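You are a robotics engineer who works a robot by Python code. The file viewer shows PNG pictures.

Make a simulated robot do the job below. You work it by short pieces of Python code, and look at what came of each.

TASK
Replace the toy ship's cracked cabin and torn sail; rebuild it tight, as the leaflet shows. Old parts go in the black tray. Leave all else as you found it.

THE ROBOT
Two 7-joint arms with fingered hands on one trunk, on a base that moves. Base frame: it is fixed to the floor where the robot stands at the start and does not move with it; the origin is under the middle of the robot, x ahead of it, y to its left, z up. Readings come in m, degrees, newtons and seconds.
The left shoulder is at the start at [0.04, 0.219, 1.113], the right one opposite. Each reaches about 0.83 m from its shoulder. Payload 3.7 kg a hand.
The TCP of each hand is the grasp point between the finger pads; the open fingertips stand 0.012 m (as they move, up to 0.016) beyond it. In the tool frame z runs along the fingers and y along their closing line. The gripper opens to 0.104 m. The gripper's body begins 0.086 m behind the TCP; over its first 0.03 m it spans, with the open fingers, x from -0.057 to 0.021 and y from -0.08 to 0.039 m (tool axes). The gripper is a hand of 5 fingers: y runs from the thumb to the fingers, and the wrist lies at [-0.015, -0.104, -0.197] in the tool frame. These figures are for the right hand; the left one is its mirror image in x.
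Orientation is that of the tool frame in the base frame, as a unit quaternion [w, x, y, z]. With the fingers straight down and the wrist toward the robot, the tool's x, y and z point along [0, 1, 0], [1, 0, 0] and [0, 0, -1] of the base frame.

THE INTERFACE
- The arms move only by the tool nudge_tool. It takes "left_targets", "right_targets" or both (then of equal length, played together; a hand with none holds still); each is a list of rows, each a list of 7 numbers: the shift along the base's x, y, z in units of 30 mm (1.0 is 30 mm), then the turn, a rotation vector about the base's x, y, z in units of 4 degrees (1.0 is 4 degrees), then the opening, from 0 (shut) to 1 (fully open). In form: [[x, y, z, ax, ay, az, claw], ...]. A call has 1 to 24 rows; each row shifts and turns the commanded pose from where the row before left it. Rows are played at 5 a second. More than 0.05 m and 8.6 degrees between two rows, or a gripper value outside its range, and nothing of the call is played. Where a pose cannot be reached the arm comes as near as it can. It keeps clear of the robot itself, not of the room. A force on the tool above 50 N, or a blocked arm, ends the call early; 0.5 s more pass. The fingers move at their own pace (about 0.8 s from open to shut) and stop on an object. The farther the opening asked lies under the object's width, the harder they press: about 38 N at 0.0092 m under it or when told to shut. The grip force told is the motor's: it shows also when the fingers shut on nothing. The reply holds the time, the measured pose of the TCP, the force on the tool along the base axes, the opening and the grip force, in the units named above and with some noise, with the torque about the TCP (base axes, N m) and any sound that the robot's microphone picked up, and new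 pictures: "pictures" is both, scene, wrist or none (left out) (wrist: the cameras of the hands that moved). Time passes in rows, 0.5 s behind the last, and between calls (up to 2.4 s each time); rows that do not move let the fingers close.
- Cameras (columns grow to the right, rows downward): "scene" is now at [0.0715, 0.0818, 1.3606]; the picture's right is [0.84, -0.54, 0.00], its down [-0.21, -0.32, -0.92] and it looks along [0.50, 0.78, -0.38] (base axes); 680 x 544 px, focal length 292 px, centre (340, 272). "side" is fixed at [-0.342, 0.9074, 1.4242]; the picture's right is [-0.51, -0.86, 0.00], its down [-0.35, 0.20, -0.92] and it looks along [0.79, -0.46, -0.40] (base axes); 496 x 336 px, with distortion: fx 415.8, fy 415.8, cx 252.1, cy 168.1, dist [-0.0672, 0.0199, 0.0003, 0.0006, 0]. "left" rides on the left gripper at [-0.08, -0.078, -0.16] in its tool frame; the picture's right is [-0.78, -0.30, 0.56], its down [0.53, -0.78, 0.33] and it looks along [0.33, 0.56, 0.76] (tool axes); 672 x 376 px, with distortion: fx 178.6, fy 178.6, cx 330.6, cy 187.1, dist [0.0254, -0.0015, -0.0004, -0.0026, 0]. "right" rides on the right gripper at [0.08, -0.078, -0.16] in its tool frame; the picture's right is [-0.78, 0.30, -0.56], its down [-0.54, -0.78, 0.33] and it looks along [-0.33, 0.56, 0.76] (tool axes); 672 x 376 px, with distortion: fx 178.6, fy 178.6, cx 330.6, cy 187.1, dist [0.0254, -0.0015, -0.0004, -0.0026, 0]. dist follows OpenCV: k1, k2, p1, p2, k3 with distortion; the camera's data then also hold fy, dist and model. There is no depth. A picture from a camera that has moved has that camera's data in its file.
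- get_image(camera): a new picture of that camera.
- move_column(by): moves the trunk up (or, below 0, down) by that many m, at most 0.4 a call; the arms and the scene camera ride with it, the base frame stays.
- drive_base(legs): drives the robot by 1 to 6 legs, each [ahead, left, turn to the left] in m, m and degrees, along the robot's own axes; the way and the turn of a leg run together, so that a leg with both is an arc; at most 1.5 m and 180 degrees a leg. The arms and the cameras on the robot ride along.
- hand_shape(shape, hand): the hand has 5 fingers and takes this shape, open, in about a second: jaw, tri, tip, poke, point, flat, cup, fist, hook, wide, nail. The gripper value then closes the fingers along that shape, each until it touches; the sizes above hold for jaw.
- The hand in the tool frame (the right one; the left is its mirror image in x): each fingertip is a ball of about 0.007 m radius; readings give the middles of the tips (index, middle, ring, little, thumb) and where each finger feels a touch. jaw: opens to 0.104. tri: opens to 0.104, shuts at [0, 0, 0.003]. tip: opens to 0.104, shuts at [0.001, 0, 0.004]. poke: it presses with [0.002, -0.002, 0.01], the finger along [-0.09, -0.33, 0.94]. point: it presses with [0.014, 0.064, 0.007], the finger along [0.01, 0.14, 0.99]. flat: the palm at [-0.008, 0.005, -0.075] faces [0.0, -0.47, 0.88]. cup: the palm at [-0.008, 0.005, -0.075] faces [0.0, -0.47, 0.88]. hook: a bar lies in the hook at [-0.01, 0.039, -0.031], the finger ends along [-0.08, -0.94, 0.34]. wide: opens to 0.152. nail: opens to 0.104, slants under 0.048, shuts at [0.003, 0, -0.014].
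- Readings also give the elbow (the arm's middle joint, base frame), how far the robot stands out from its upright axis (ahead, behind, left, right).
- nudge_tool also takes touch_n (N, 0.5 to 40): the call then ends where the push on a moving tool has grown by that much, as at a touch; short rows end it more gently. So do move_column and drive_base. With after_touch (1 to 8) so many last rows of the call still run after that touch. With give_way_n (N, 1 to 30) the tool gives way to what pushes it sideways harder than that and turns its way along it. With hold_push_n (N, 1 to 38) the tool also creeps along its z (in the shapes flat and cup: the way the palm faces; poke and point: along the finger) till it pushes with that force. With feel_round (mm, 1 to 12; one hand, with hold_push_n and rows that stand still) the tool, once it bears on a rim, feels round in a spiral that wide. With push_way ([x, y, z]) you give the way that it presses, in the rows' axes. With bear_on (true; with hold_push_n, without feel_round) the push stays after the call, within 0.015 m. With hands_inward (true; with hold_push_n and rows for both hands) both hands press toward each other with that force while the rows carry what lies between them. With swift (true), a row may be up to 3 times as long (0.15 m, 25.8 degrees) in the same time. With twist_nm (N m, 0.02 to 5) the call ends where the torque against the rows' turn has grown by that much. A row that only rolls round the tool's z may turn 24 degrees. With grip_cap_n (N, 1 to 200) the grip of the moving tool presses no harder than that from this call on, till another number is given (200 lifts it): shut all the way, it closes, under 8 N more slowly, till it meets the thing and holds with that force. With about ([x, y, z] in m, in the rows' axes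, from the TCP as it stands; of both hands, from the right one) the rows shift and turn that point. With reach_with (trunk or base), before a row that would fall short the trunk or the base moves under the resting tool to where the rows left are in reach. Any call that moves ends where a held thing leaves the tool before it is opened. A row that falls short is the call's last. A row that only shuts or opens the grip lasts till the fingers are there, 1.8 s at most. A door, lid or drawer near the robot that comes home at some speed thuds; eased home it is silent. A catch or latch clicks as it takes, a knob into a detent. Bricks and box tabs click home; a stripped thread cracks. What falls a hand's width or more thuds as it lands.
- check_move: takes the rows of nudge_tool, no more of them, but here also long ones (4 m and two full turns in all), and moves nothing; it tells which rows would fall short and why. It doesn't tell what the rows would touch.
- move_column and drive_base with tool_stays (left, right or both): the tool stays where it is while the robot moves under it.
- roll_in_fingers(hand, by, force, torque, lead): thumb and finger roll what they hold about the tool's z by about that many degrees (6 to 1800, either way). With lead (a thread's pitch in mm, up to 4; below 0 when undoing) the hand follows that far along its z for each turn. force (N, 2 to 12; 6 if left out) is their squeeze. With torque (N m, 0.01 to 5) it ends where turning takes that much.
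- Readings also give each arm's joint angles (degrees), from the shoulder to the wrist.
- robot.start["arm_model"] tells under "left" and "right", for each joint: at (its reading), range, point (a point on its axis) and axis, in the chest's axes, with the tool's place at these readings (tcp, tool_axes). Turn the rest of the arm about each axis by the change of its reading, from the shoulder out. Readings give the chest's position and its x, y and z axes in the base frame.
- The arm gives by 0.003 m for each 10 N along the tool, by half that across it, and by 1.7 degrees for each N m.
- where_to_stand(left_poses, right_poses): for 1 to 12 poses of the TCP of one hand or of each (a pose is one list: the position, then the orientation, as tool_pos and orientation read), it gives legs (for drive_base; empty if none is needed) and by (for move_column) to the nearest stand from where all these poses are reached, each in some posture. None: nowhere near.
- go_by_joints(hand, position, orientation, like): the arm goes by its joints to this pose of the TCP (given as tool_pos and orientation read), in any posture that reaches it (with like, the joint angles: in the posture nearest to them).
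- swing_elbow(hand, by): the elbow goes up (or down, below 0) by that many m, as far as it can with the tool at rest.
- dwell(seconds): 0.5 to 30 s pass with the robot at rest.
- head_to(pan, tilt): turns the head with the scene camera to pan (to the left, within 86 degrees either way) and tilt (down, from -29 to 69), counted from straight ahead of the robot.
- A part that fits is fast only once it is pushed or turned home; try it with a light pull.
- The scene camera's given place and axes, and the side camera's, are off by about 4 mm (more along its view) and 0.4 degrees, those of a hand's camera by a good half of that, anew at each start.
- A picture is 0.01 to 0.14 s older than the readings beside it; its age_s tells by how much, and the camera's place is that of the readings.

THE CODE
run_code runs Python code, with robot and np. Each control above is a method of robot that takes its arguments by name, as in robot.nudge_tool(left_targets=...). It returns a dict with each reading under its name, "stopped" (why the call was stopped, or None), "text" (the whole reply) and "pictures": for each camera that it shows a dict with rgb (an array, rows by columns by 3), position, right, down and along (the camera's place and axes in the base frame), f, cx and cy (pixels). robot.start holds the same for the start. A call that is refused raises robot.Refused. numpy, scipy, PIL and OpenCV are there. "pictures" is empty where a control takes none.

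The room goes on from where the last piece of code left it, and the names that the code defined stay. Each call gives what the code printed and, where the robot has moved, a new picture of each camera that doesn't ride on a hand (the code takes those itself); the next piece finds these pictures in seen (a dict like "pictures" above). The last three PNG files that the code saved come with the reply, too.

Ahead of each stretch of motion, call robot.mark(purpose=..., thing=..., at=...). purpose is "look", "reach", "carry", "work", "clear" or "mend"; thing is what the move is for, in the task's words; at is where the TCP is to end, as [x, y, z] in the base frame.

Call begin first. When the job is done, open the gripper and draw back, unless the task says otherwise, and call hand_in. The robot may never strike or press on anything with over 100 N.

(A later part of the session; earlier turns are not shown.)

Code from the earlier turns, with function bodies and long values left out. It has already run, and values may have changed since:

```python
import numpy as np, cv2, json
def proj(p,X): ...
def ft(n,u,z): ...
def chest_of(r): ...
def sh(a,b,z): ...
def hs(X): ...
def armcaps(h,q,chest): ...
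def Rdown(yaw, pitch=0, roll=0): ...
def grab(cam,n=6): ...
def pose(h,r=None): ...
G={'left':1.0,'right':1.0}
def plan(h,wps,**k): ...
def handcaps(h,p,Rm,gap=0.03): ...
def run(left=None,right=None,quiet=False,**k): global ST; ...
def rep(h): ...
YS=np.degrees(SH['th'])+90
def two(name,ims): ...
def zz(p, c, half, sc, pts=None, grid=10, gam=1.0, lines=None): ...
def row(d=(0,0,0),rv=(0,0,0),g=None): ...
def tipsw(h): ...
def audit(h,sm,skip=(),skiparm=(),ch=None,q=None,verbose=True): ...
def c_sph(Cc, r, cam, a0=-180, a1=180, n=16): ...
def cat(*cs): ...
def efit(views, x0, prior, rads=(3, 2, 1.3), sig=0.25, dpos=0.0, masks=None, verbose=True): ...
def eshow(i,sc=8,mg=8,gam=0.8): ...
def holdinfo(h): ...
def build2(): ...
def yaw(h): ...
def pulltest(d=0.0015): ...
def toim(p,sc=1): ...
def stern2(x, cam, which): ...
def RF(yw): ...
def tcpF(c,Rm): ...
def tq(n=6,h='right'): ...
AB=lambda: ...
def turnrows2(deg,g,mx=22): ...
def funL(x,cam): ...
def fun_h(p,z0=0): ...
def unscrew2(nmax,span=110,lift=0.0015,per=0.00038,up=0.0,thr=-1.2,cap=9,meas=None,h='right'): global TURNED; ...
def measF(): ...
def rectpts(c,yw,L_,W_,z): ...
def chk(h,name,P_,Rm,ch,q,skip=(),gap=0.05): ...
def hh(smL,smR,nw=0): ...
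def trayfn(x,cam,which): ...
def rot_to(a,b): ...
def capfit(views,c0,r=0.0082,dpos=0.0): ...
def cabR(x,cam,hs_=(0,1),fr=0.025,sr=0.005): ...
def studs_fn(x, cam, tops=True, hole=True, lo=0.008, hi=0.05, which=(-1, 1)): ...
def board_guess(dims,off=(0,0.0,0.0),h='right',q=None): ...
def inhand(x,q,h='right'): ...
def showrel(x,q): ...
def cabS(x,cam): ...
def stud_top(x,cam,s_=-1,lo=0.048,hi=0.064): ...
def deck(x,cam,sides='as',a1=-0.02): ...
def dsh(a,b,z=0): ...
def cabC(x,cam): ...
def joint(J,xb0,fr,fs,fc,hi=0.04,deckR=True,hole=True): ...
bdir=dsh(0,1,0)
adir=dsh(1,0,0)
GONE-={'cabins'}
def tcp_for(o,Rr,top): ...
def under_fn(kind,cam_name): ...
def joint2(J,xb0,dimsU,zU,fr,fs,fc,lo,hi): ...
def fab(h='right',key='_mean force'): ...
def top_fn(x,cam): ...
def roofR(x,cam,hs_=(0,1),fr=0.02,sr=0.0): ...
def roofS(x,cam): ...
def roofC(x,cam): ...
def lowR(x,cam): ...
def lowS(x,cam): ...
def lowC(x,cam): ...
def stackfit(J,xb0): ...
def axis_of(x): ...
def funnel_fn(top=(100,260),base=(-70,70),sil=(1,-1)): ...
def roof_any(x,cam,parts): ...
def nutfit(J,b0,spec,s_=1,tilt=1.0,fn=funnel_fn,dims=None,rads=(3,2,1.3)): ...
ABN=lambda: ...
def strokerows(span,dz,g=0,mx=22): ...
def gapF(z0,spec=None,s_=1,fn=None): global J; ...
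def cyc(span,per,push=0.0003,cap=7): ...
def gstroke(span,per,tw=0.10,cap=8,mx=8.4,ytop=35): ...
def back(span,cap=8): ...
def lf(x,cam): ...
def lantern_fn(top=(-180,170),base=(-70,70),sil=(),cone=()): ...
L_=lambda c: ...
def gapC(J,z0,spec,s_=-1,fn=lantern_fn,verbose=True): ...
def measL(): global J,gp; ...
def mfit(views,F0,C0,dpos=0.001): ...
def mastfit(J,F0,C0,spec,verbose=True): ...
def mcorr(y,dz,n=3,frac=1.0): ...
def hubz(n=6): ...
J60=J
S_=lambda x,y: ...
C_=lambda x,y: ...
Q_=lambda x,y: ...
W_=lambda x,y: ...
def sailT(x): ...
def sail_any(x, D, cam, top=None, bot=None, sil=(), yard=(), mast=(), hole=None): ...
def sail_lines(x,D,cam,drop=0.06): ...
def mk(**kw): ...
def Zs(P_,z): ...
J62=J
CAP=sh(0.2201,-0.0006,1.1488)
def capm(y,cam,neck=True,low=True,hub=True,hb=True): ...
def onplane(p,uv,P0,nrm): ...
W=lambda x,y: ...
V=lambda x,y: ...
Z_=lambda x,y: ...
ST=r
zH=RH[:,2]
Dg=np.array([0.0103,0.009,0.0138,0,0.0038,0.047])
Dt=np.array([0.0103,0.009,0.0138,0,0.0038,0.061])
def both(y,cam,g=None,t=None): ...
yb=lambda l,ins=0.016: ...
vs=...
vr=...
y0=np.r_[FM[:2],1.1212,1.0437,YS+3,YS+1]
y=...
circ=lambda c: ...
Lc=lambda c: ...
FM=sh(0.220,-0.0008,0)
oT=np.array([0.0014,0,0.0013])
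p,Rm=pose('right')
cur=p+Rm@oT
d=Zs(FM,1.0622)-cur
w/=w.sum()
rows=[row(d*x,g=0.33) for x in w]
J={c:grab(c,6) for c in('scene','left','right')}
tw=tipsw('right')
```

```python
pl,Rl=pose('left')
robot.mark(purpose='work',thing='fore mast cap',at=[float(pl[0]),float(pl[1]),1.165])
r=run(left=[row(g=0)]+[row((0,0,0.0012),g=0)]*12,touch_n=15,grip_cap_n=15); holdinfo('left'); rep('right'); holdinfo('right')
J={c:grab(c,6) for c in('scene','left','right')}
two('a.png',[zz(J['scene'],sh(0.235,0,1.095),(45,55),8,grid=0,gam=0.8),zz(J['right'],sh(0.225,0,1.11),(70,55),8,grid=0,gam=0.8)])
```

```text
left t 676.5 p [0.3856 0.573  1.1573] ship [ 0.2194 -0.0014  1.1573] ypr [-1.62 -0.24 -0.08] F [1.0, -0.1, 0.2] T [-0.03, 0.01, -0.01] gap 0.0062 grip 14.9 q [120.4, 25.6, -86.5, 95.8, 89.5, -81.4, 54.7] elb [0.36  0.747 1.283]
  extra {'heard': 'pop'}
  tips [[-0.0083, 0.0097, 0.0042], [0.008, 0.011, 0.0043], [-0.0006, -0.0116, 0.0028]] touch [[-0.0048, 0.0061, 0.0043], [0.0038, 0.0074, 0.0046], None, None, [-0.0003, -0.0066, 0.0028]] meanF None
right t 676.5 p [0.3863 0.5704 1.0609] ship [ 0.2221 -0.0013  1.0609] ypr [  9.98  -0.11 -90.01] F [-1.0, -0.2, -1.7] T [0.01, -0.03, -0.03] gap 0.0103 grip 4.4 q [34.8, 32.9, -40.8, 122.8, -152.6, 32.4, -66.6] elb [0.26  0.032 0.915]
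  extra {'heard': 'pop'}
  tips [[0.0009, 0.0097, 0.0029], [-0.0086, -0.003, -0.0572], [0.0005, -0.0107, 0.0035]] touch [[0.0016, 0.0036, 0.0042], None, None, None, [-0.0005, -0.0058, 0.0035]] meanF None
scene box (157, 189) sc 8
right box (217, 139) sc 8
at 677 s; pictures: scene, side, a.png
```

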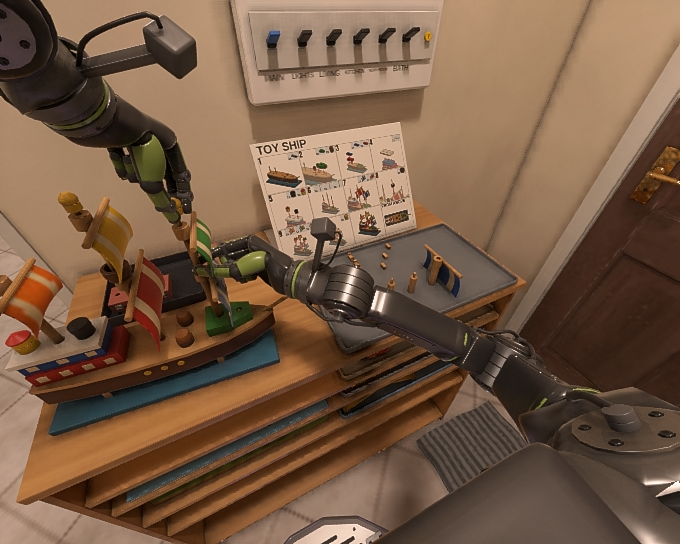

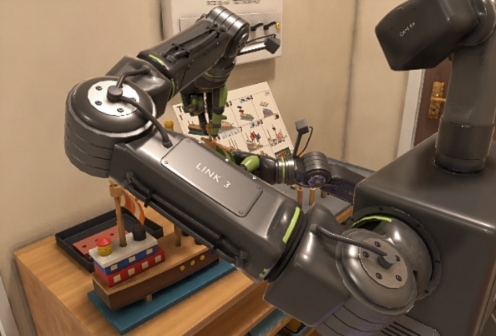

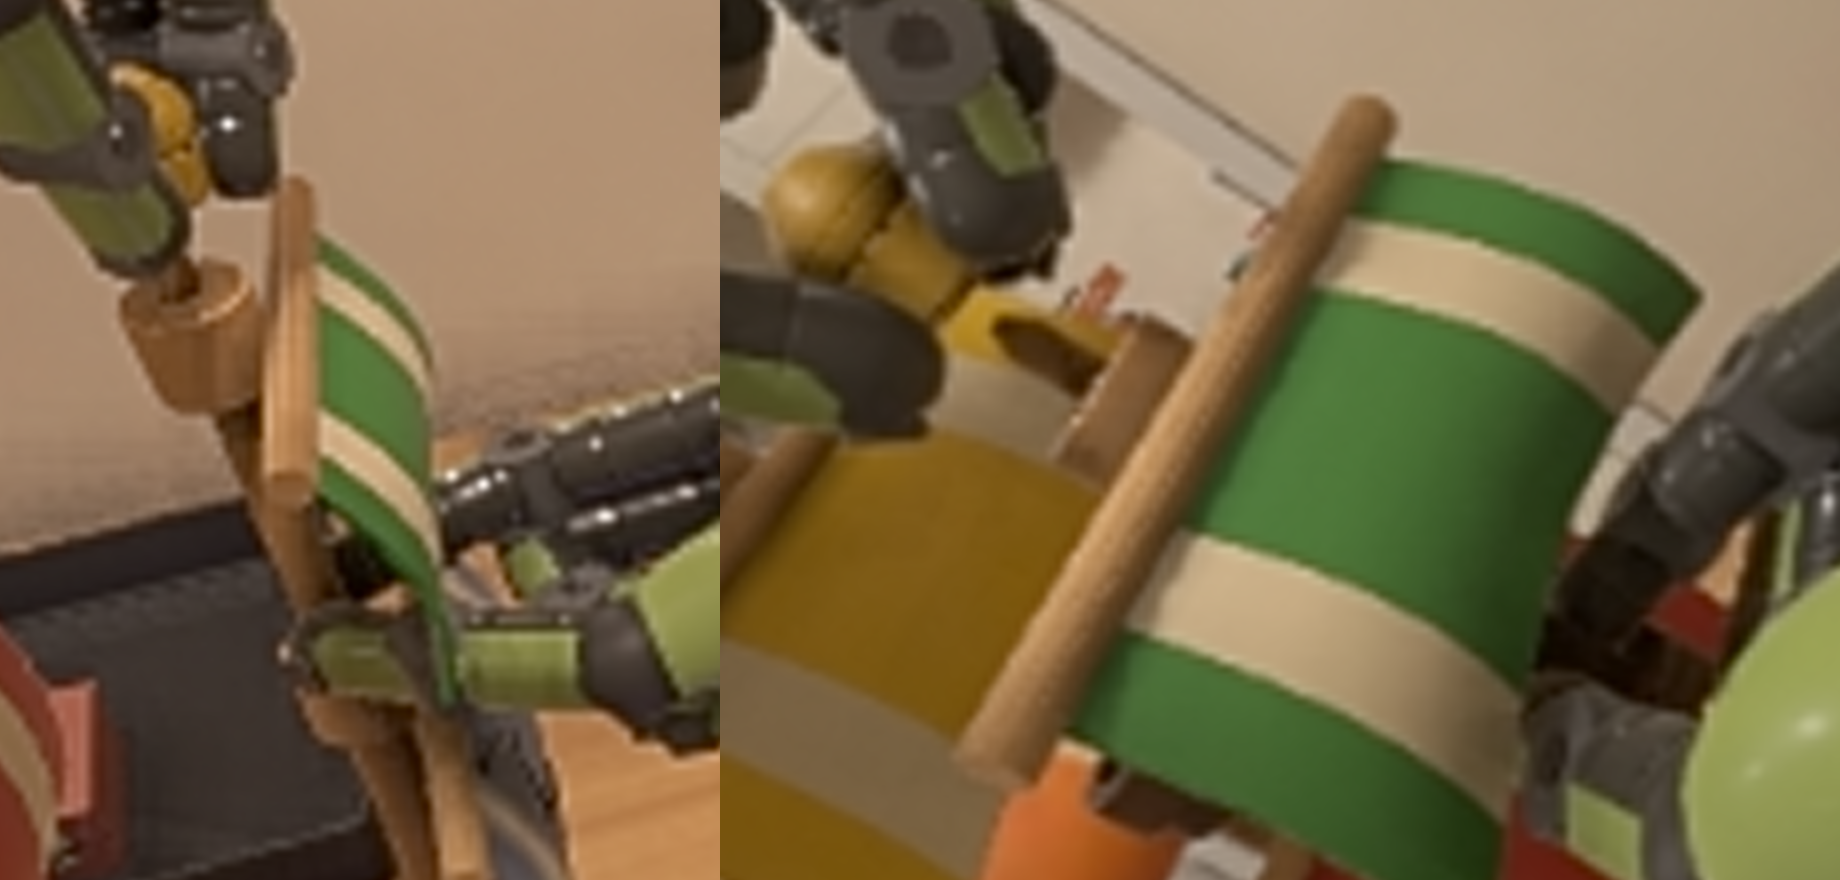

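```python
J68=J
def vcam(h,p,Rm,ref):
    # the hand camera's data for a tool pose, from a reference picture taken at pose ref=(pic,p0,R0)
    pic,p0,R0=ref; q=dict(pic); A=Rm@R0.T
    q['position']=p+A@(np.array(pic['position'])-p0)
    for k in('right','down','along'): q[k]=A@np.array(pic[k])
    return q
pl,Rl=pose('left'); pr,Rr=pose('right'); REFL=(J['left'],pl,Rl); REFR=(J['right'],pr,Rr)
ch=chest_of(ST); ql=np.array(ST['left_joint angles']); top=Zs(FM,1.15); sc_pos=np.array(J60['side']['position'])
def segd(a,b,c,d):
    P1=np.linspace(a,b,40);P2=np.linspace(c,d,15); return np.linalg.norm(P1[:,None]-P2[None],axis=2).min()
for a_,b_,z_,yw,pt in((-0.003,-0.135,1.10,-35,0),(-0.003,-0.135,1.10,-35,20),(0.02,-0.14,1.12,-20,20),(0.03,-0.14,1.14,-20,10),(0.0,-0.14,1.05,-30,30),(0.03,-0.14,1.08,-20,35)):
    P_=sh(a_,b_,z_); R_=Rdown(yw,pt,0); q=chk('left',str((yw,pt)),P_,R_,ch,ql,gap=0.015); vc=vcam('left',P_,R_,REFL)
    caps=armcaps('left',q,ch); los=min(segd(sc_pos,top,c[0],c[1])-c[2] for c in list(caps.values())+[handcaps('left',P_,R_)[k] for k in('body','wrist','cam')])
    print('     cam',hs(vc['position']),'top px',np.round(proj(vc,top)),'+3cm',np.round(proj(vc,top+[0,0,0.03])),'side los %.3f'%los, 'hh',hh([(P_,R_,0.1)],[(Zs(FM,1.17),Rdown(YS,0,-30),0.3)]))
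# where the cap sits in the left hand, and the pin
xc,sd=capfit([(J['left'],-150,150),(J['right'],-100,100)],CAP+[0,0,0.014]); print(hs(xc[:3]),'cap in tool',Rl.T@(xc[:3]-pl))
two('b.png',[zz(J['left'],xc[:3],(30,25),12,grid=0,gam=0.8),zz(J['right'],Zs(FM,1.145),(30,25),12,grid=5,gam=0.7)])
```

```text
(-35, 0)   [111  78 -77 121 115 -78  -4] err 0.000 minmargin J4 23 (0.21, 'fore2', 'mizzen2') (0.052, 'middle', 'mizzen2') [0.19 0.93 1.16]
     cam [-0.0096 -0.246   1.2579] top px [288.  54.] +3cm [272.  34.] side los -0.003 hh 0.199
  (-35, 20)  [106  94 -79 127 122 -57 -18] err 0.000 minmargin J4 17 (0.226, 'fore2', 'mizzen2') (0.056, 'middle', 'mizzen2') [0.11 0.95 1.14]
     cam [-0.0468 -0.2784  1.2217] top px [323.  96.] +3cm [312.  83.] side los 0.031 hh 0.217
  (-20, 20)  [114  91 -78 136 104 -59  15] err 0.000 minmargin J4 7 (0.24, 'fore2', 'mizzen2') (0.063, 'middle', 'mizzen2') [0.12 0.94 1.14]
     cam [ 0.0148 -0.2898  1.2417] top px [349.  93.] +3cm [339.  77.] side los 0.001 hh 0.197
  (-20, 10)  [118  79 -75 130 107 -73  21] err 0.000 minmargin J4 14 (0.246, 'fore2', 'mizzen2') (0.071, 'middle', 'mizzen2') [0.18 0.93 1.17]
     cam [ 0.0377 -0.2707  1.282 ] top px [340.  88.] +3cm [329.  72.] side los 0.008 hh 0.182
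  (-30, 30)  [104 105 -92 136 121 -37 -28] err 0.000 minmargin J4 8 (0.221, 'fore2', 'mizzen2') (0.066, 'ring', 'mizzen2') [0.05 0.94 1.12]
     cam [-0.0445 -0.3005  1.1478] top px [327.  87.] +3cm [317.  73.] side los 0.097 hh 0.233
  (-20, 35)  [ 153  108 -128  142   96  -46    4] err 0.014 minmargin J4 2 (0.221, 'fore2', 'mizzen2') (0.064, 'middle', 'mizzen2') [0.08 0.93 1.05]
     cam [ 0.0096 -0.3124  1.1647] top px [351. 104.] +3cm [341.  90.] side los 0.076 hh 0.203
fit: ['left 12/16 med 0.20', 'right 11/16 med 0.15']
[0.2178 0.0004 1.1626] cap in tool [ 0.002   0.0012 -0.0053]
left box (297, 193) sc 12
right box (221, 152) sc 12
at 677 s; pictures: b.png
```

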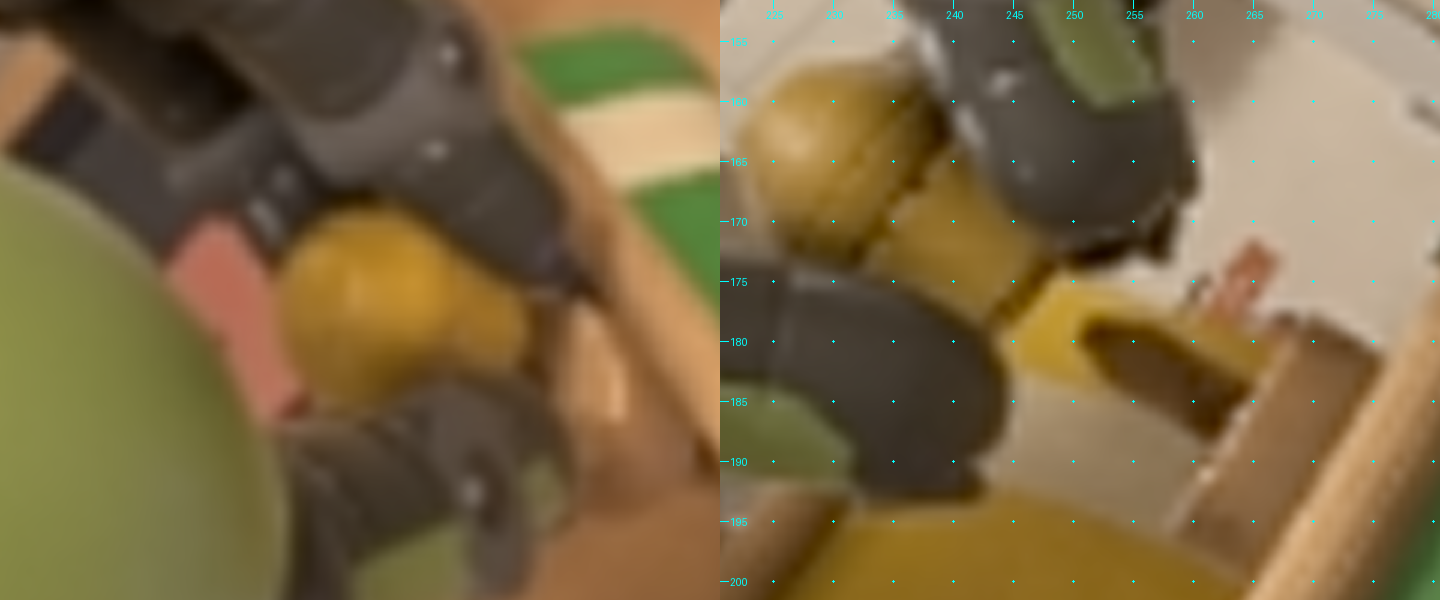

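```python
GONE.add('forecap'); OB=build2()
pl,Rl=pose('left'); pr,Rr=pose('right')
WL=sh(-0.003,-0.135,1.09); RWL=Rdown(-35,14,0)
wL=[(pl+[0,0,0.022],Rl,0,0.015),(sh(0.19,-0.10,1.195),Rdown(-10,3,0),0),(sh(0.08,-0.145,1.15),Rdown(-24,9,0),0),(WL,RWL,0)]
smL,rowsL=plan('left',wL,v=0.03,blend=0.025); okL=audit('left',smL,skip=('green','foremast'))
oT=np.array([0.0008,0,0.003])
RG=Rdown(YS,0,-20); HG=Zs(FM,1.1212); PGs=HG+[0,0,0.0015]-RG@oT
G['right']=0.3
wR=[(pr-zH*0.03+[0,0,-0.002],Rr,0.3,0.012),(pr-zH*0.058+[0,0,-0.002],Rr,0.3,0.018),(sh(0.305,-0.005,1.11),Rdown(YS-2,0,-68),0.33),(sh(0.27,-0.003,1.17),Rdown(YS,0,-38),0.33),(PGs-RG[:,2]*0.045,RG,0.33,0.02)]
smR,rowsR=plan('right',wR,w=6,blend=0.015); okR=audit('right',smR[5:],skip=('foremast',)); 
print(okL,okR,hh(smL,smR,0)); print([np.round(hs(s[0]),3).tolist() for s in smR])
cm=robot.check_move(right_targets=rowsR[:24]); print(len(rowsR),cm['text'][:300])
G['right']=0.0
```

```text
left 16 rows; hand (0.041, 'middle', 'main', 7) arm (0.134, 'fore2', 'main', 0) ikerr 0.0000 q [104  90 -76 126 118 -62 -13] margin [ 44  49  61  14  46  31 117] elbow [0.13 0.94 1.14]
right 14 rows; hand (0.027, 'index', 'green', 0) arm (0.114, 'fore', 'table', 0) ikerr 0.0000 q [ 104   23  -65  100 -107   94  -96] margin [66 46 82 17 23 21 76] elbow [0.39 0.08 1.21]
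True True 0.074
[[0.224, -0.001, 1.061], [0.231, -0.002, 1.06], [0.242, -0.003, 1.06], [0.255, -0.004, 1.059], [0.272, -0.005, 1.059], [0.283, -0.005, 1.066], [0.29, -0.005, 1.079], [0.296, -0.005, 1.092], [0.303, -0.005, 1.105], [0.301, -0.005, 1.117], [0.294, -0.004, 1.129], [0.287, -0.004, 1.14], [0.281, -0.004, 1.151], [0.274, -0.003, 1.163], [0.266, -0.003, 1.17], [0.256, -0.002, 1.169], [0.245, -0.001, 1.168], [0.239, -0.001, 1.168], [0.237, -0.001, 1.168]]
19 every row is in reach
right fingertips at the last pose, as now bent (base frame): [[0.4, 0.56, 1.166], [0.394, 0.529, 1.219], [0.397, 0.511, 1.22], [0.399, 0.499, 1.221], [0.381, 0.556, 1.166]]
at 677 s; pictures: scene, side
```

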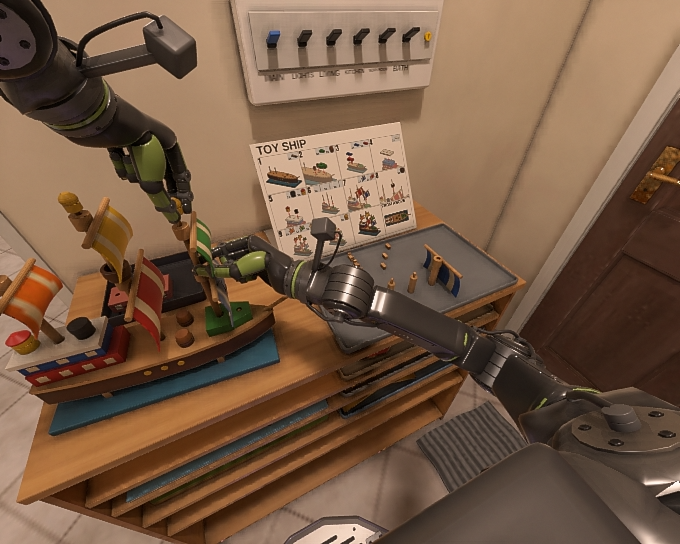

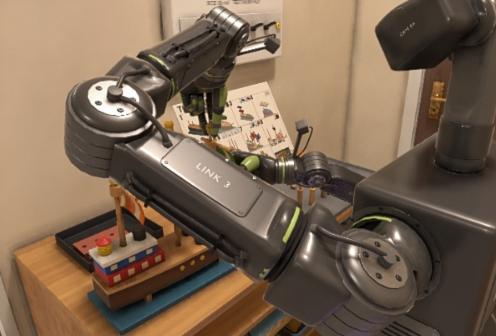

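```python
robot.mark(purpose='reach',thing='green sail',at=[float(v) for v in PGs])
r=run(left=[row(g=0)]+rowsL,right=[row(g=0.3)]+rowsR,grip_cap_n=10); holdinfo('left'); print(ST['right_fingertips'])
J={c:grab(c,6) for c in('scene','left','right','side')}; J69=J
cG=sh(0.225,0,1.125)
two('a.png',[zz(J['scene'],cG,(40,45),8,grid=0,gam=0.8),zz(J['right'],cG,(50,45),8,grid=0,gam=0.8)])
two('b.png',[zz(J['left'],cG,(40,45),8,grid=0,gam=0.8),zz(J['side'],cG,(40,45),8,grid=0,gam=0.8)])
```

```text
left t 682.5 p [0.2028 0.756  1.0892] ship [-0.0024 -0.1346  1.0892] ypr [-35.16  14.33   0.06] F [0.0, -0.5, 0.4] T [-0.02, 0.01, -0.01] gap 0.0076 grip 10.4 q [101.6, 89.2, -74.1, 126.2, 117.7, -61.5, -12.7] elb [0.133 0.948 1.142]
right t 682.5 p [0.391  0.5561 1.1677] ship [ 0.2371 -0.0002  1.1677] ypr [ 13.94  -0.03 -19.85] F [0.7, -0.8, -1.1] T [0.02, 0.01, -0.01] gap 0.0329 grip 0.0 q [103.5, 23.0, -64.2, 99.8, -106.8, 94.8, -96.2] elb [0.386 0.079 1.21 ]
  tips [[-0.0083, 0.0097, 0.0042], [0.008, 0.011, 0.0043], [-0.0006, -0.0116, 0.0028]] touch [[-0.0048, 0.006, 0.0041], [0.0043, 0.0071, 0.0035], None, None, [0.0006, -0.007, 0.0031]] meanF None
[[-0.0004, 0.0244, 0.0042], [-0.0082, -0.0044, -0.0469], [-0.025, -0.0065, -0.0558], [-0.0358, -0.0081, -0.0618], [0.0, -0.025, 0.0028]]
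scene box (149, 183) sc 8
right box (259, 184) sc 8
left box (279, 46) sc 8
side box (173, 98) sc 8
at 682 s; pictures: scene, side, a.png, b.png
```

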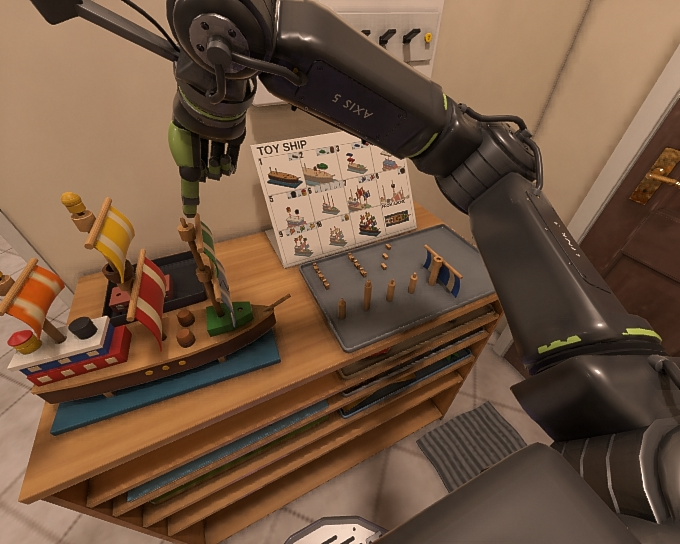

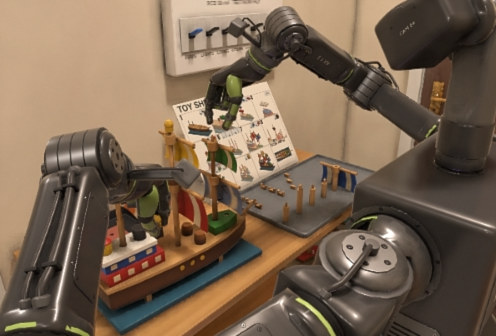

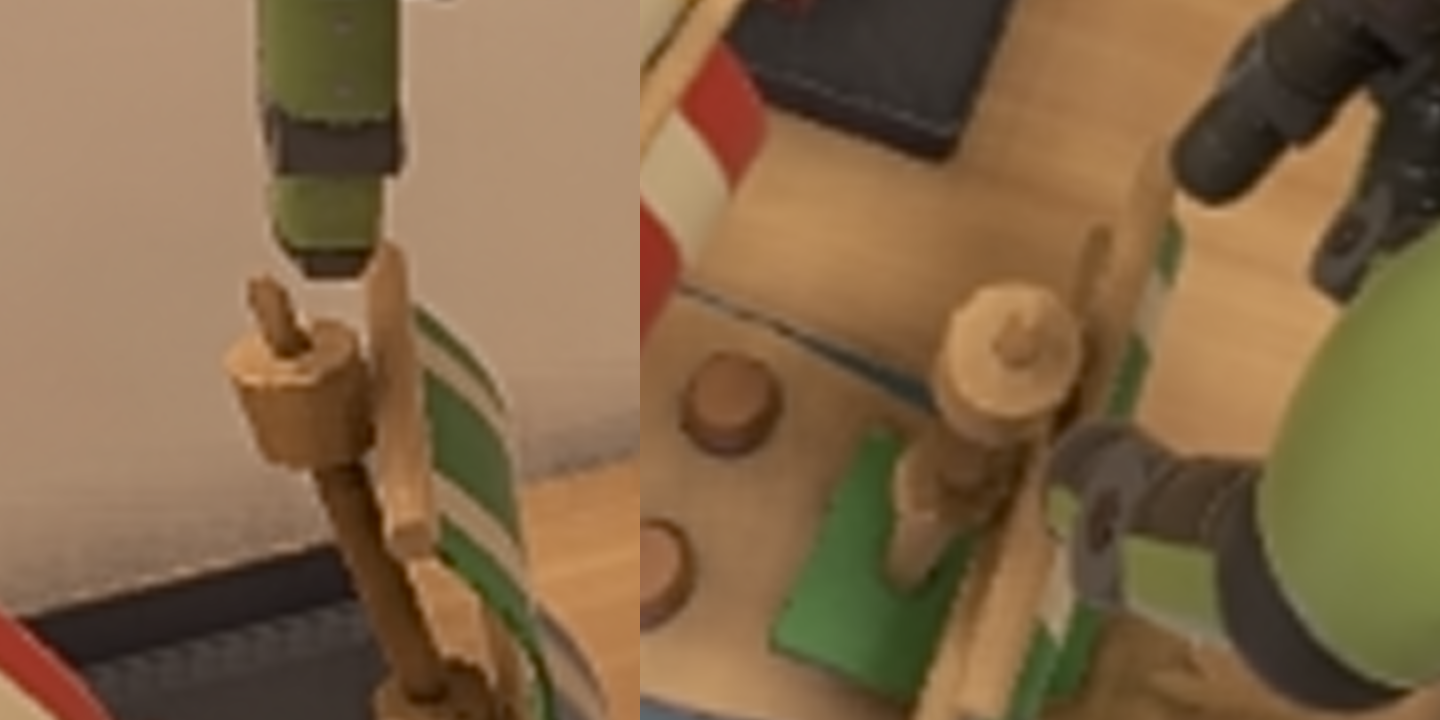

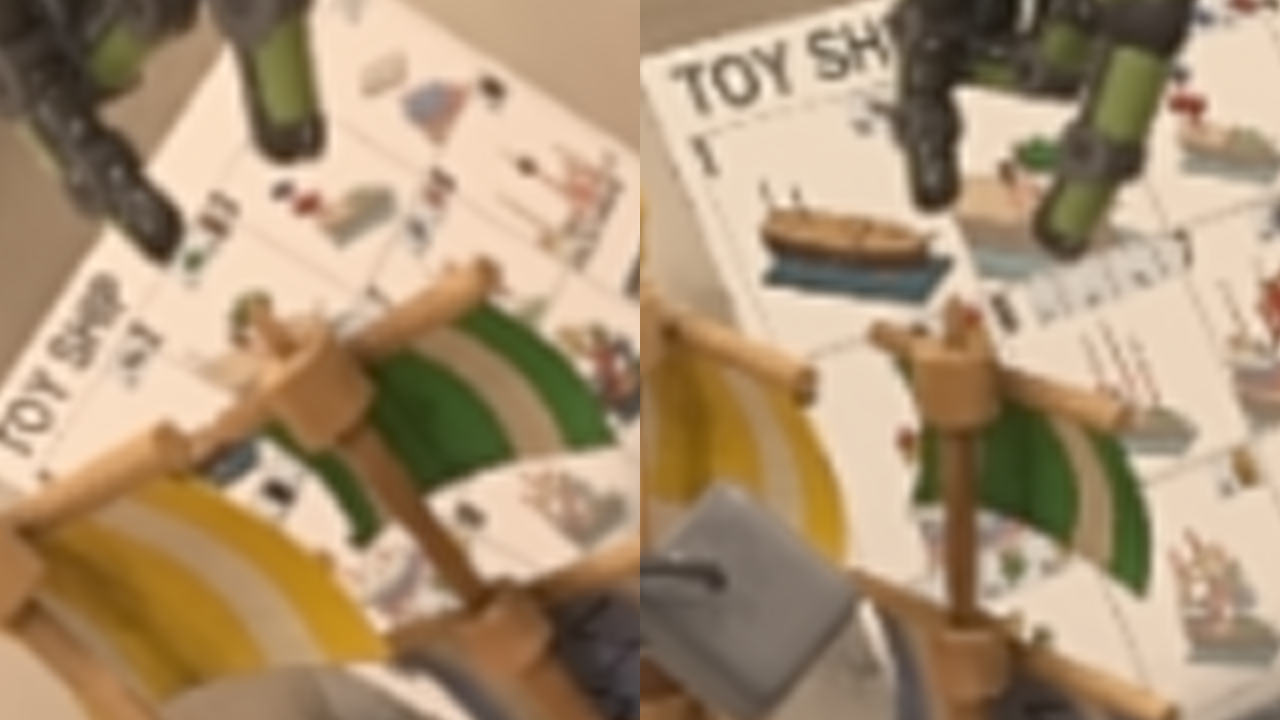

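```python
def gfit(views,x0,D,fixD=True,dpos=0.001,pri=(.002,.002,.002,1.5,1.5,4),verbose=True,rads=(3,2,1.3)):
    vs=[(p_,(lambda kw:(lambda y,cam: sail_any(y[:6],y[6:12],cam,**kw)))(kw)) for p_,kw in views]
    y,sd=efit(vs,np.r_[x0,D],list(pri)+([1e-5]*6 if fixD else [.0005,.0005,.001,.001,.0003,1e-5]),rads=rads,dpos=dpos,verbose=verbose)
    if verbose: print('hub',np.round(hs(y[:3])*1000,1),'tilt',np.round(y[3:5],1),'hd %.1f'%y[5],'D',np.round(y[6:]*1000,2),'camshift',np.round(efit.y[12:]*1000,1))
    return y
mst=[(-0.06,-0.02,0.0043,1),(-0.06,-0.02,0.0043,-1)]
gv=lambda J:[(J['right'],dict(top=(-180,170),yard=[(0.015,0.044,1),(0.015,0.044,-1),(-0.044,-0.03,1),(-0.044,-0.03,-1)])),
 (J['scene'],dict(top=(-170,100),bot=(-70,50),sil=(1,),yard=[(-0.044,-0.015,1),(-0.044,-0.015,-1),(0.015,0.044,1),(0.015,0.044,-1)],mast=mst)),
 (J['left'],dict(top=(-70,70),bot=(-70,70),sil=(1,-1),yard=[(-0.044,-0.015,1),(-0.044,-0.015,-1)],mast=mst)),
 (J['side'],dict(top=(-70,70),bot=(-70,70),sil=(1,-1),yard=[(-0.044,-0.015,1),(-0.044,-0.015,-1),(0.028,0.044,1)],mast=mst))]
yg=gfit(gv(J),np.r_[HG,0,0,YS+3],Dg,fixD=False)
two('c.png',[eshow(i,7) for i in range(4)])
pr,Rr=pose('right'); print('hub for the right arm',hs(yg[:3]-efit.y[12:15]))
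```

```text
fit: ['right 34/40 med 0.14', 'scene 53/66 med 0.22', 'left 47/56 med 0.18', 'side 46/63 med 0.15']
hub [ 219.7   -0.5 1122.6] tilt [0.9 0.7] hd 15.6 D [10.3   8.41 13.65 -1.69  3.8  47.  ] camshift [ 0.4 -0.8  0.7  0.3  1.1  0.9 -0.7 -0.3 -1.8 -0.1 -0.1 -0.1]
hub for the right arm [ 0.2188 -0.0007  1.1219]
at 682 s; pictures: c.png
```

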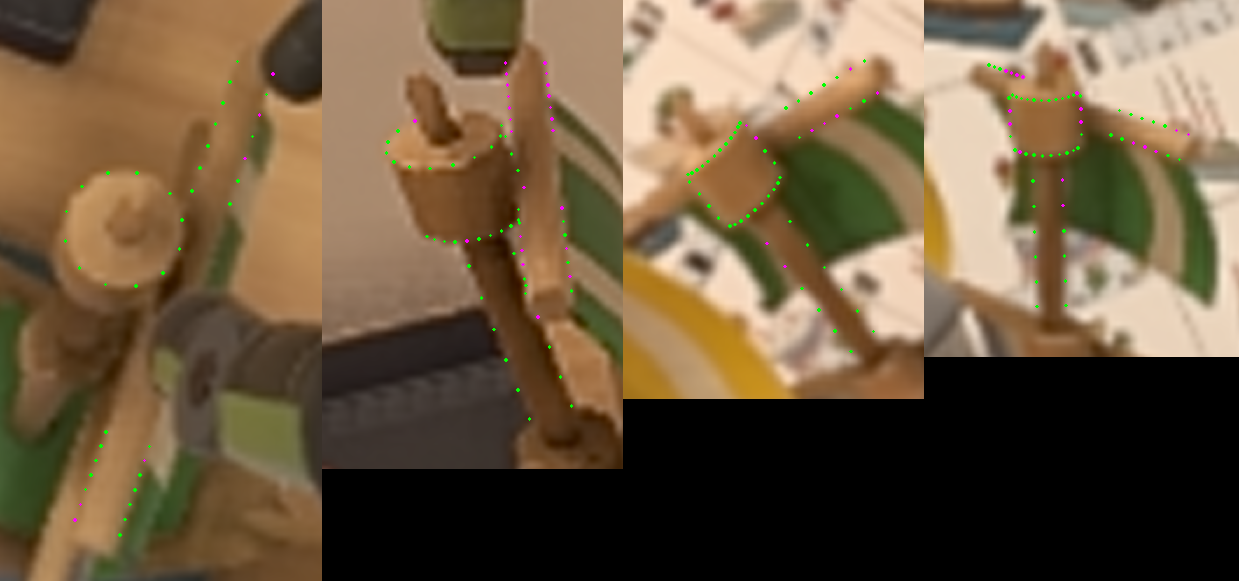

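```python
Dg=np.array([0.0103,0.0085,0.0137,-0.001,0.0038,0.047]); Dt=np.array([0.0103,0.0085,0.0137,-0.001,0.0038,0.061])
oT=np.array([0.0004,0,0.0032]); RG=Rdown(15.5,0,-20)
HG=sh(0.2192,-0.0006,1.1222); PGs=HG+[0,0,0.001]-RG@oT
sm,rows=plan('right',[(PGs+dsh(0.002,0,0.02),RG,0.33,0.011),(PGs,RG,0.33,0.006)],blend=0.005,ease=1.5)
r=run(right=rows,touch_n=2.5)
J={c:grab(c,5) for c in('scene','left','right','side')}
tw=tipsw('right'); print([hs(t) for t in (tw[0],tw[4])],ST.get('right_touch'))
y=gfit([(J['right'],dict(top=(-180,170)))],np.r_[HG,0,0,15.6],Dg,dpos=0,pri=(.002,.002,.0008,.3,.3,.1))
pr,Rr=pose('right'); print('hub in tool',Rr.T@(y[:3]-pr))
two('a.png',[zz(J['scene'],cG,(30,35),8,grid=0,gam=0.8),zz(J['right'],cG,(40,35),8,grid=0,gam=0.8),zz(J['left'],cG,(30,35),8,grid=0,gam=0.8)])
```

```text
right t 684.9 p [0.3882 0.571  1.1263] ship [0.2219 0.0007 1.1263] ypr [ 15.53  -0.06 -20.06] F [0.0, -0.8, -0.3] T [0.02, -0.01, 0.01] gap 0.0329 grip 0.1 q [99.1, 22.6, -66.9, 103.3, -110.7, 91.1, -94.1] elb [0.392 0.084 1.186]
[array([0.2202, 0.025 , 1.1222]), array([ 0.2216, -0.0244,  1.1237])] None
fit: ['right 9/12 med 0.35']
hub [ 220.1   -1.  1122.6] tilt [-0. -0.] hd 15.6 D [10.3  8.5 13.7 -1.   3.8 47. ] camshift []
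hub in tool [ 0.0004 -0.0016  0.0042]
scene box (159, 193) sc 8
right box (288, 188) sc 8
left box (288, 56) sc 8
at 685 s; pictures: scene, side, a.png
```

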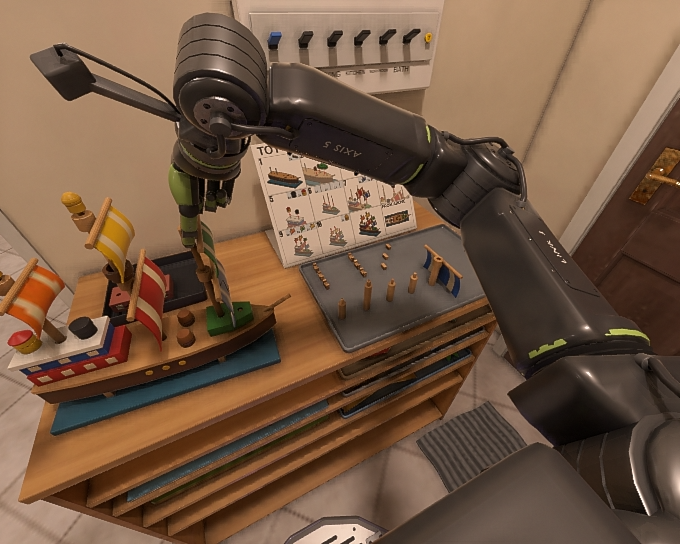

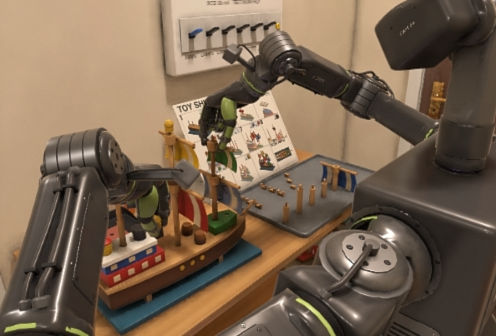

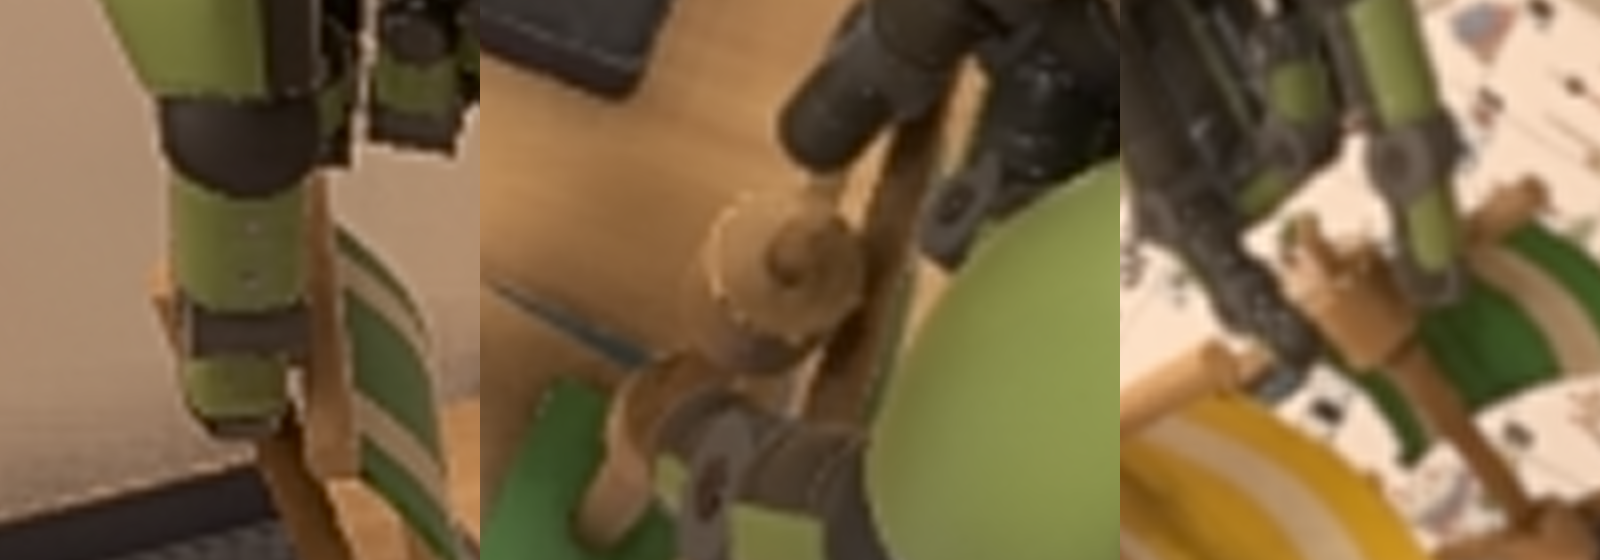

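```python
run(right=[row(Rr@np.array([0.0002,-0.0012,0]),g=0.3),row(g=0),row(g=0),row(g=0),row(g=0)],grip_cap_n=8); holdinfo('right')
t=ST.get('right_touch')
if t and t[0] and t[4]:
    robot.mark(purpose='carry',thing='green sail',at=[float(v) for v in ft(0.517,0.084,0.92)])
    r=run(right=[row((0,0,z),g=0) for z in(0.002,0.004,0.005,0.005,0.005,0.005,0.005,0.005,0.003)],touch_n=3); holdinfo('right')
J={c:grab(c,6) for c in('scene','left','right','side')}; J70=J
cG2=sh(0.225,0,1.15)
two('b.png',[zz(J['scene'],cG2,(35,45),7,grid=0,gam=0.8),zz(J['right'],cG2,(45,45),7,grid=0,gam=0.8),zz(J['left'],cG2,(45,45),7,grid=0,gam=0.8)])
zz(J['side'],cG2,(45,45),7,grid=0,gam=0.8).save('c.png')
```

```text
right t 686.8 p [0.3857 0.5713 1.1259] ship [ 0.221  -0.0017  1.1259] ypr [ 15.53  -0.06 -20.06] F [0.6, 0.1, 0.7] T [0.01, -0.03, -0.02] gap 0.0165 grip 4.0 q [99.1, 22.7, -66.9, 103.6, -110.7, 91.2, -93.8] elb [0.392 0.084 1.186]
  tips [[0.0002, 0.0153, 0.0037], [-0.0083, -0.0021, -0.0546], [0.0007, -0.0168, 0.0029]] touch [[-0.0019, 0.0104, 0.0039], None, None, None, [-0.0004, -0.0105, 0.0033]] meanF [0.07, 0.1, 0.14]
right t 688.9 p [0.3858 0.5716 1.1664] ship [ 0.2208 -0.0015  1.1664] ypr [ 15.53  -0.06 -20.06] F [0.5, -0.2, -0.2] T [-0.02, -0.01, 0.03] gap 0.0152 grip 3.8 q [103.4, 21.0, -64.8, 98.8, -107.1, 93.5, -96.3] elb [0.391 0.092 1.205]
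  tips [[0.0003, 0.0146, 0.0054], [-0.0083, -0.0021, -0.0546], [0.0007, -0.0168, 0.0029]] touch [[-0.0015, 0.0107, 0.0042], None, None, None, [-0.0003, -0.0109, 0.003]] meanF None
scene box (148, 167) sc 7
right box (281, 181) sc 7
left box (264, 34) sc 7
side box (168, 86) sc 7
at 689 s; pictures: scene, side, b.png, c.png
```

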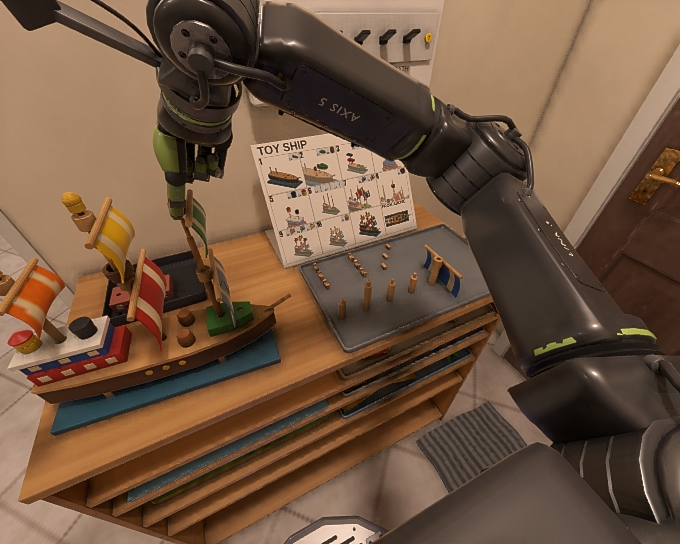

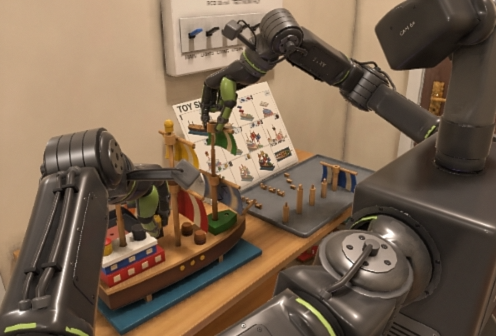

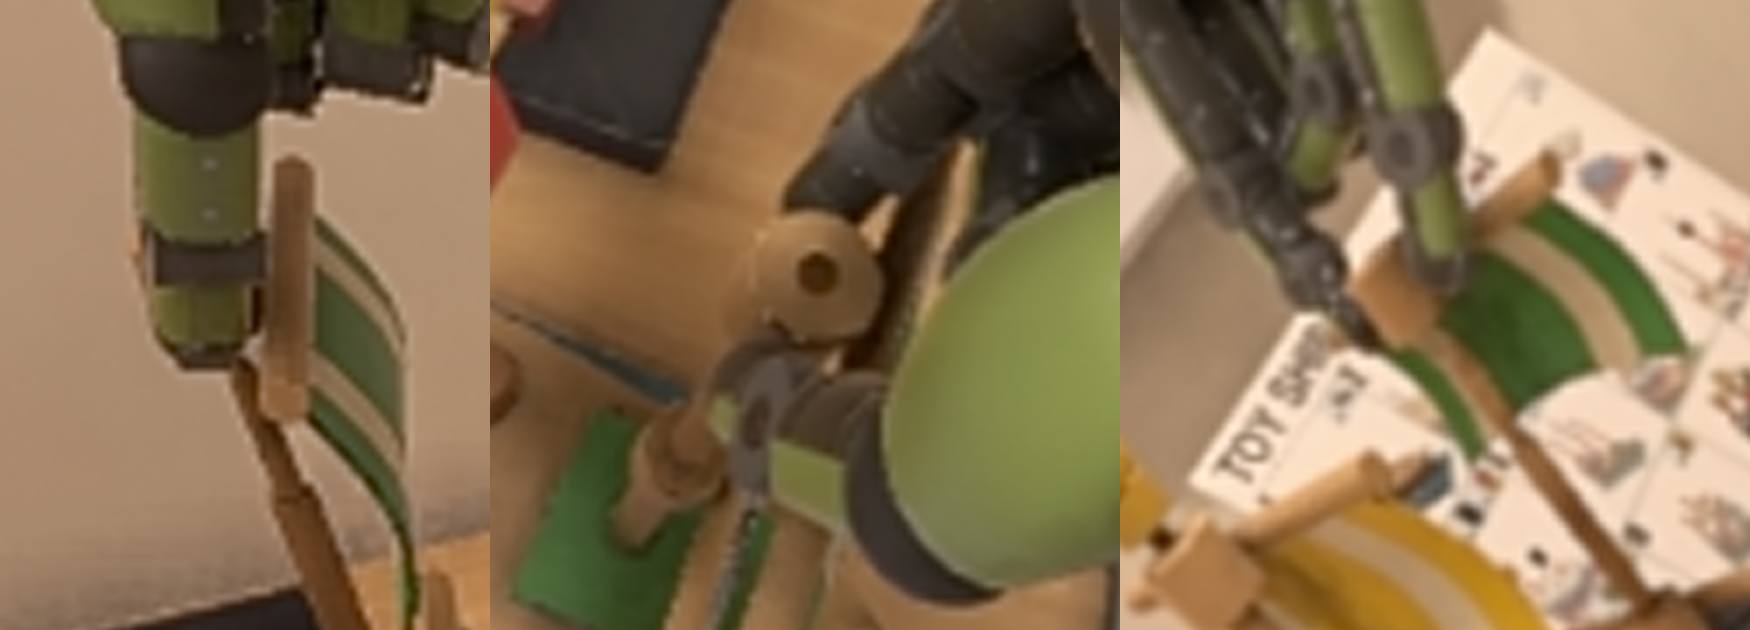

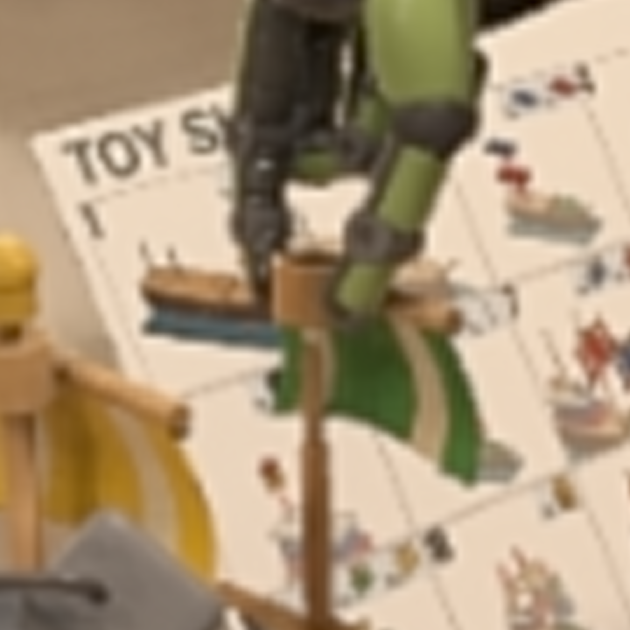

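```python
def foot_curve(T,Cf,b0=-0.85,b1=0.85,n=12):
    fa,fz,w,arch=Cf; t=np.linspace(b0,b1,n); P_=np.array([T(fa,w*s,fz+arch*(1-s*s)) for s in t]); Q_=np.array([T(fa,w*(s+1e-3),fz+arch*(1-(s+1e-3)**2)) for s in t]); return P_,Q_-P_
def sail_full(x,D,Cf,cam,foot=None,**kw):
    cs=[sail_any(x,D,cam,**kw)] if kw else []
    if foot: cs.append(foot_curve(sailT(x)[0],Cf,*foot))
    return cat(*cs)
def sfit(views,x0,D,Cf,dpos=0.001,pri=(.002,.002,.002,5,5,5),freeC=False,verbose=True,rads=(3,2,1.3),extra=None,e0=(),epri=()):
    def mkf(kw):
        kw=dict(kw); ex=kw.pop('ex',None)
        def f(y,cam):
            cs=[sail_full(y[:6],D,y[6:10],cam,**kw)] if kw else []
            if ex is not None: cs.append(extra(y[10:],cam,**ex))
            return cat(*cs)
        return f
    y,sd=efit([(p_,mkf(kw)) for p_,kw in views],np.r_[x0,Cf,e0],list(pri)+([.002,.002,1e-5,.002] if freeC else [1e-5]*4)+list(epri),rads=rads,dpos=dpos,verbose=verbose)
    ax=sailT(y)[1][:,2]
    if verbose: print('hub',np.round(hs(y[:3])*1000,1),'lean a,b %.1f %.1f'%(np.degrees(np.arcsin(ax@adir)),np.degrees(np.arcsin(ax@bdir))),'hd %.1f'%y[5],'sd',np.round(sd[:3]*1000,1),np.round(sd[3:6],1),'C',np.round(y[6:10]*1000,1))
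    return y
Cg=np.array([0.0215,-0.0535,0.0464,0.0068])
v69=gv(J69); v69[2][1]['foot']=(-0.85,-0.1,8); v69[3][1]['foot']=(-0.85,-0.1,8)
y=sfit(v69+[(J62['right'],dict(foot=(-0.85,0.85)))][:0],np.r_[HG,0,0,15.6],Dg,Cg,pri=(.002,.002,.002,.3,.3,2),freeC=True); Cg=y[6:10].copy()
pr,Rr=pose('right')
x0=np.r_[pr+Rr@np.array([0.0004,-0.0004,0.004]),0,0,14]
Lc=lambda c,x: sail_lines(x,Dg,J[c]['position'])+[foot_curve(sailT(x)[0],Cg,-1,1,15)[0]]
two('a.png',[zz(J[c],cG2,(38,45),7,grid=0,gam=0.8,lines=Lc(c,x0)) for c in('scene','right','left')]); zz(J['side'],cG2,(38,45),7,grid=0,gam=0.8,lines=Lc('side',x0)).save('b.png')
```

```text
fit: ['right 35/40 med 0.15', 'scene 53/66 med 0.24', 'left 54/64 med 0.17', 'side 56/71 med 0.18']
hub [ 219.8   -0.2 1122.5] lean a,b 0.8 0.0 hd 15.5 sd [0.7 0.5 0.6] [0.1 0.2 0.1] C [ 20.1 -52.8  46.4   7.9]
scene box (145, 167) sc 7
right box (288, 181) sc 7
left box (271, 34) sc 7
side box (175, 86) sc 7
at 689 s; pictures: a.png, b.png
```

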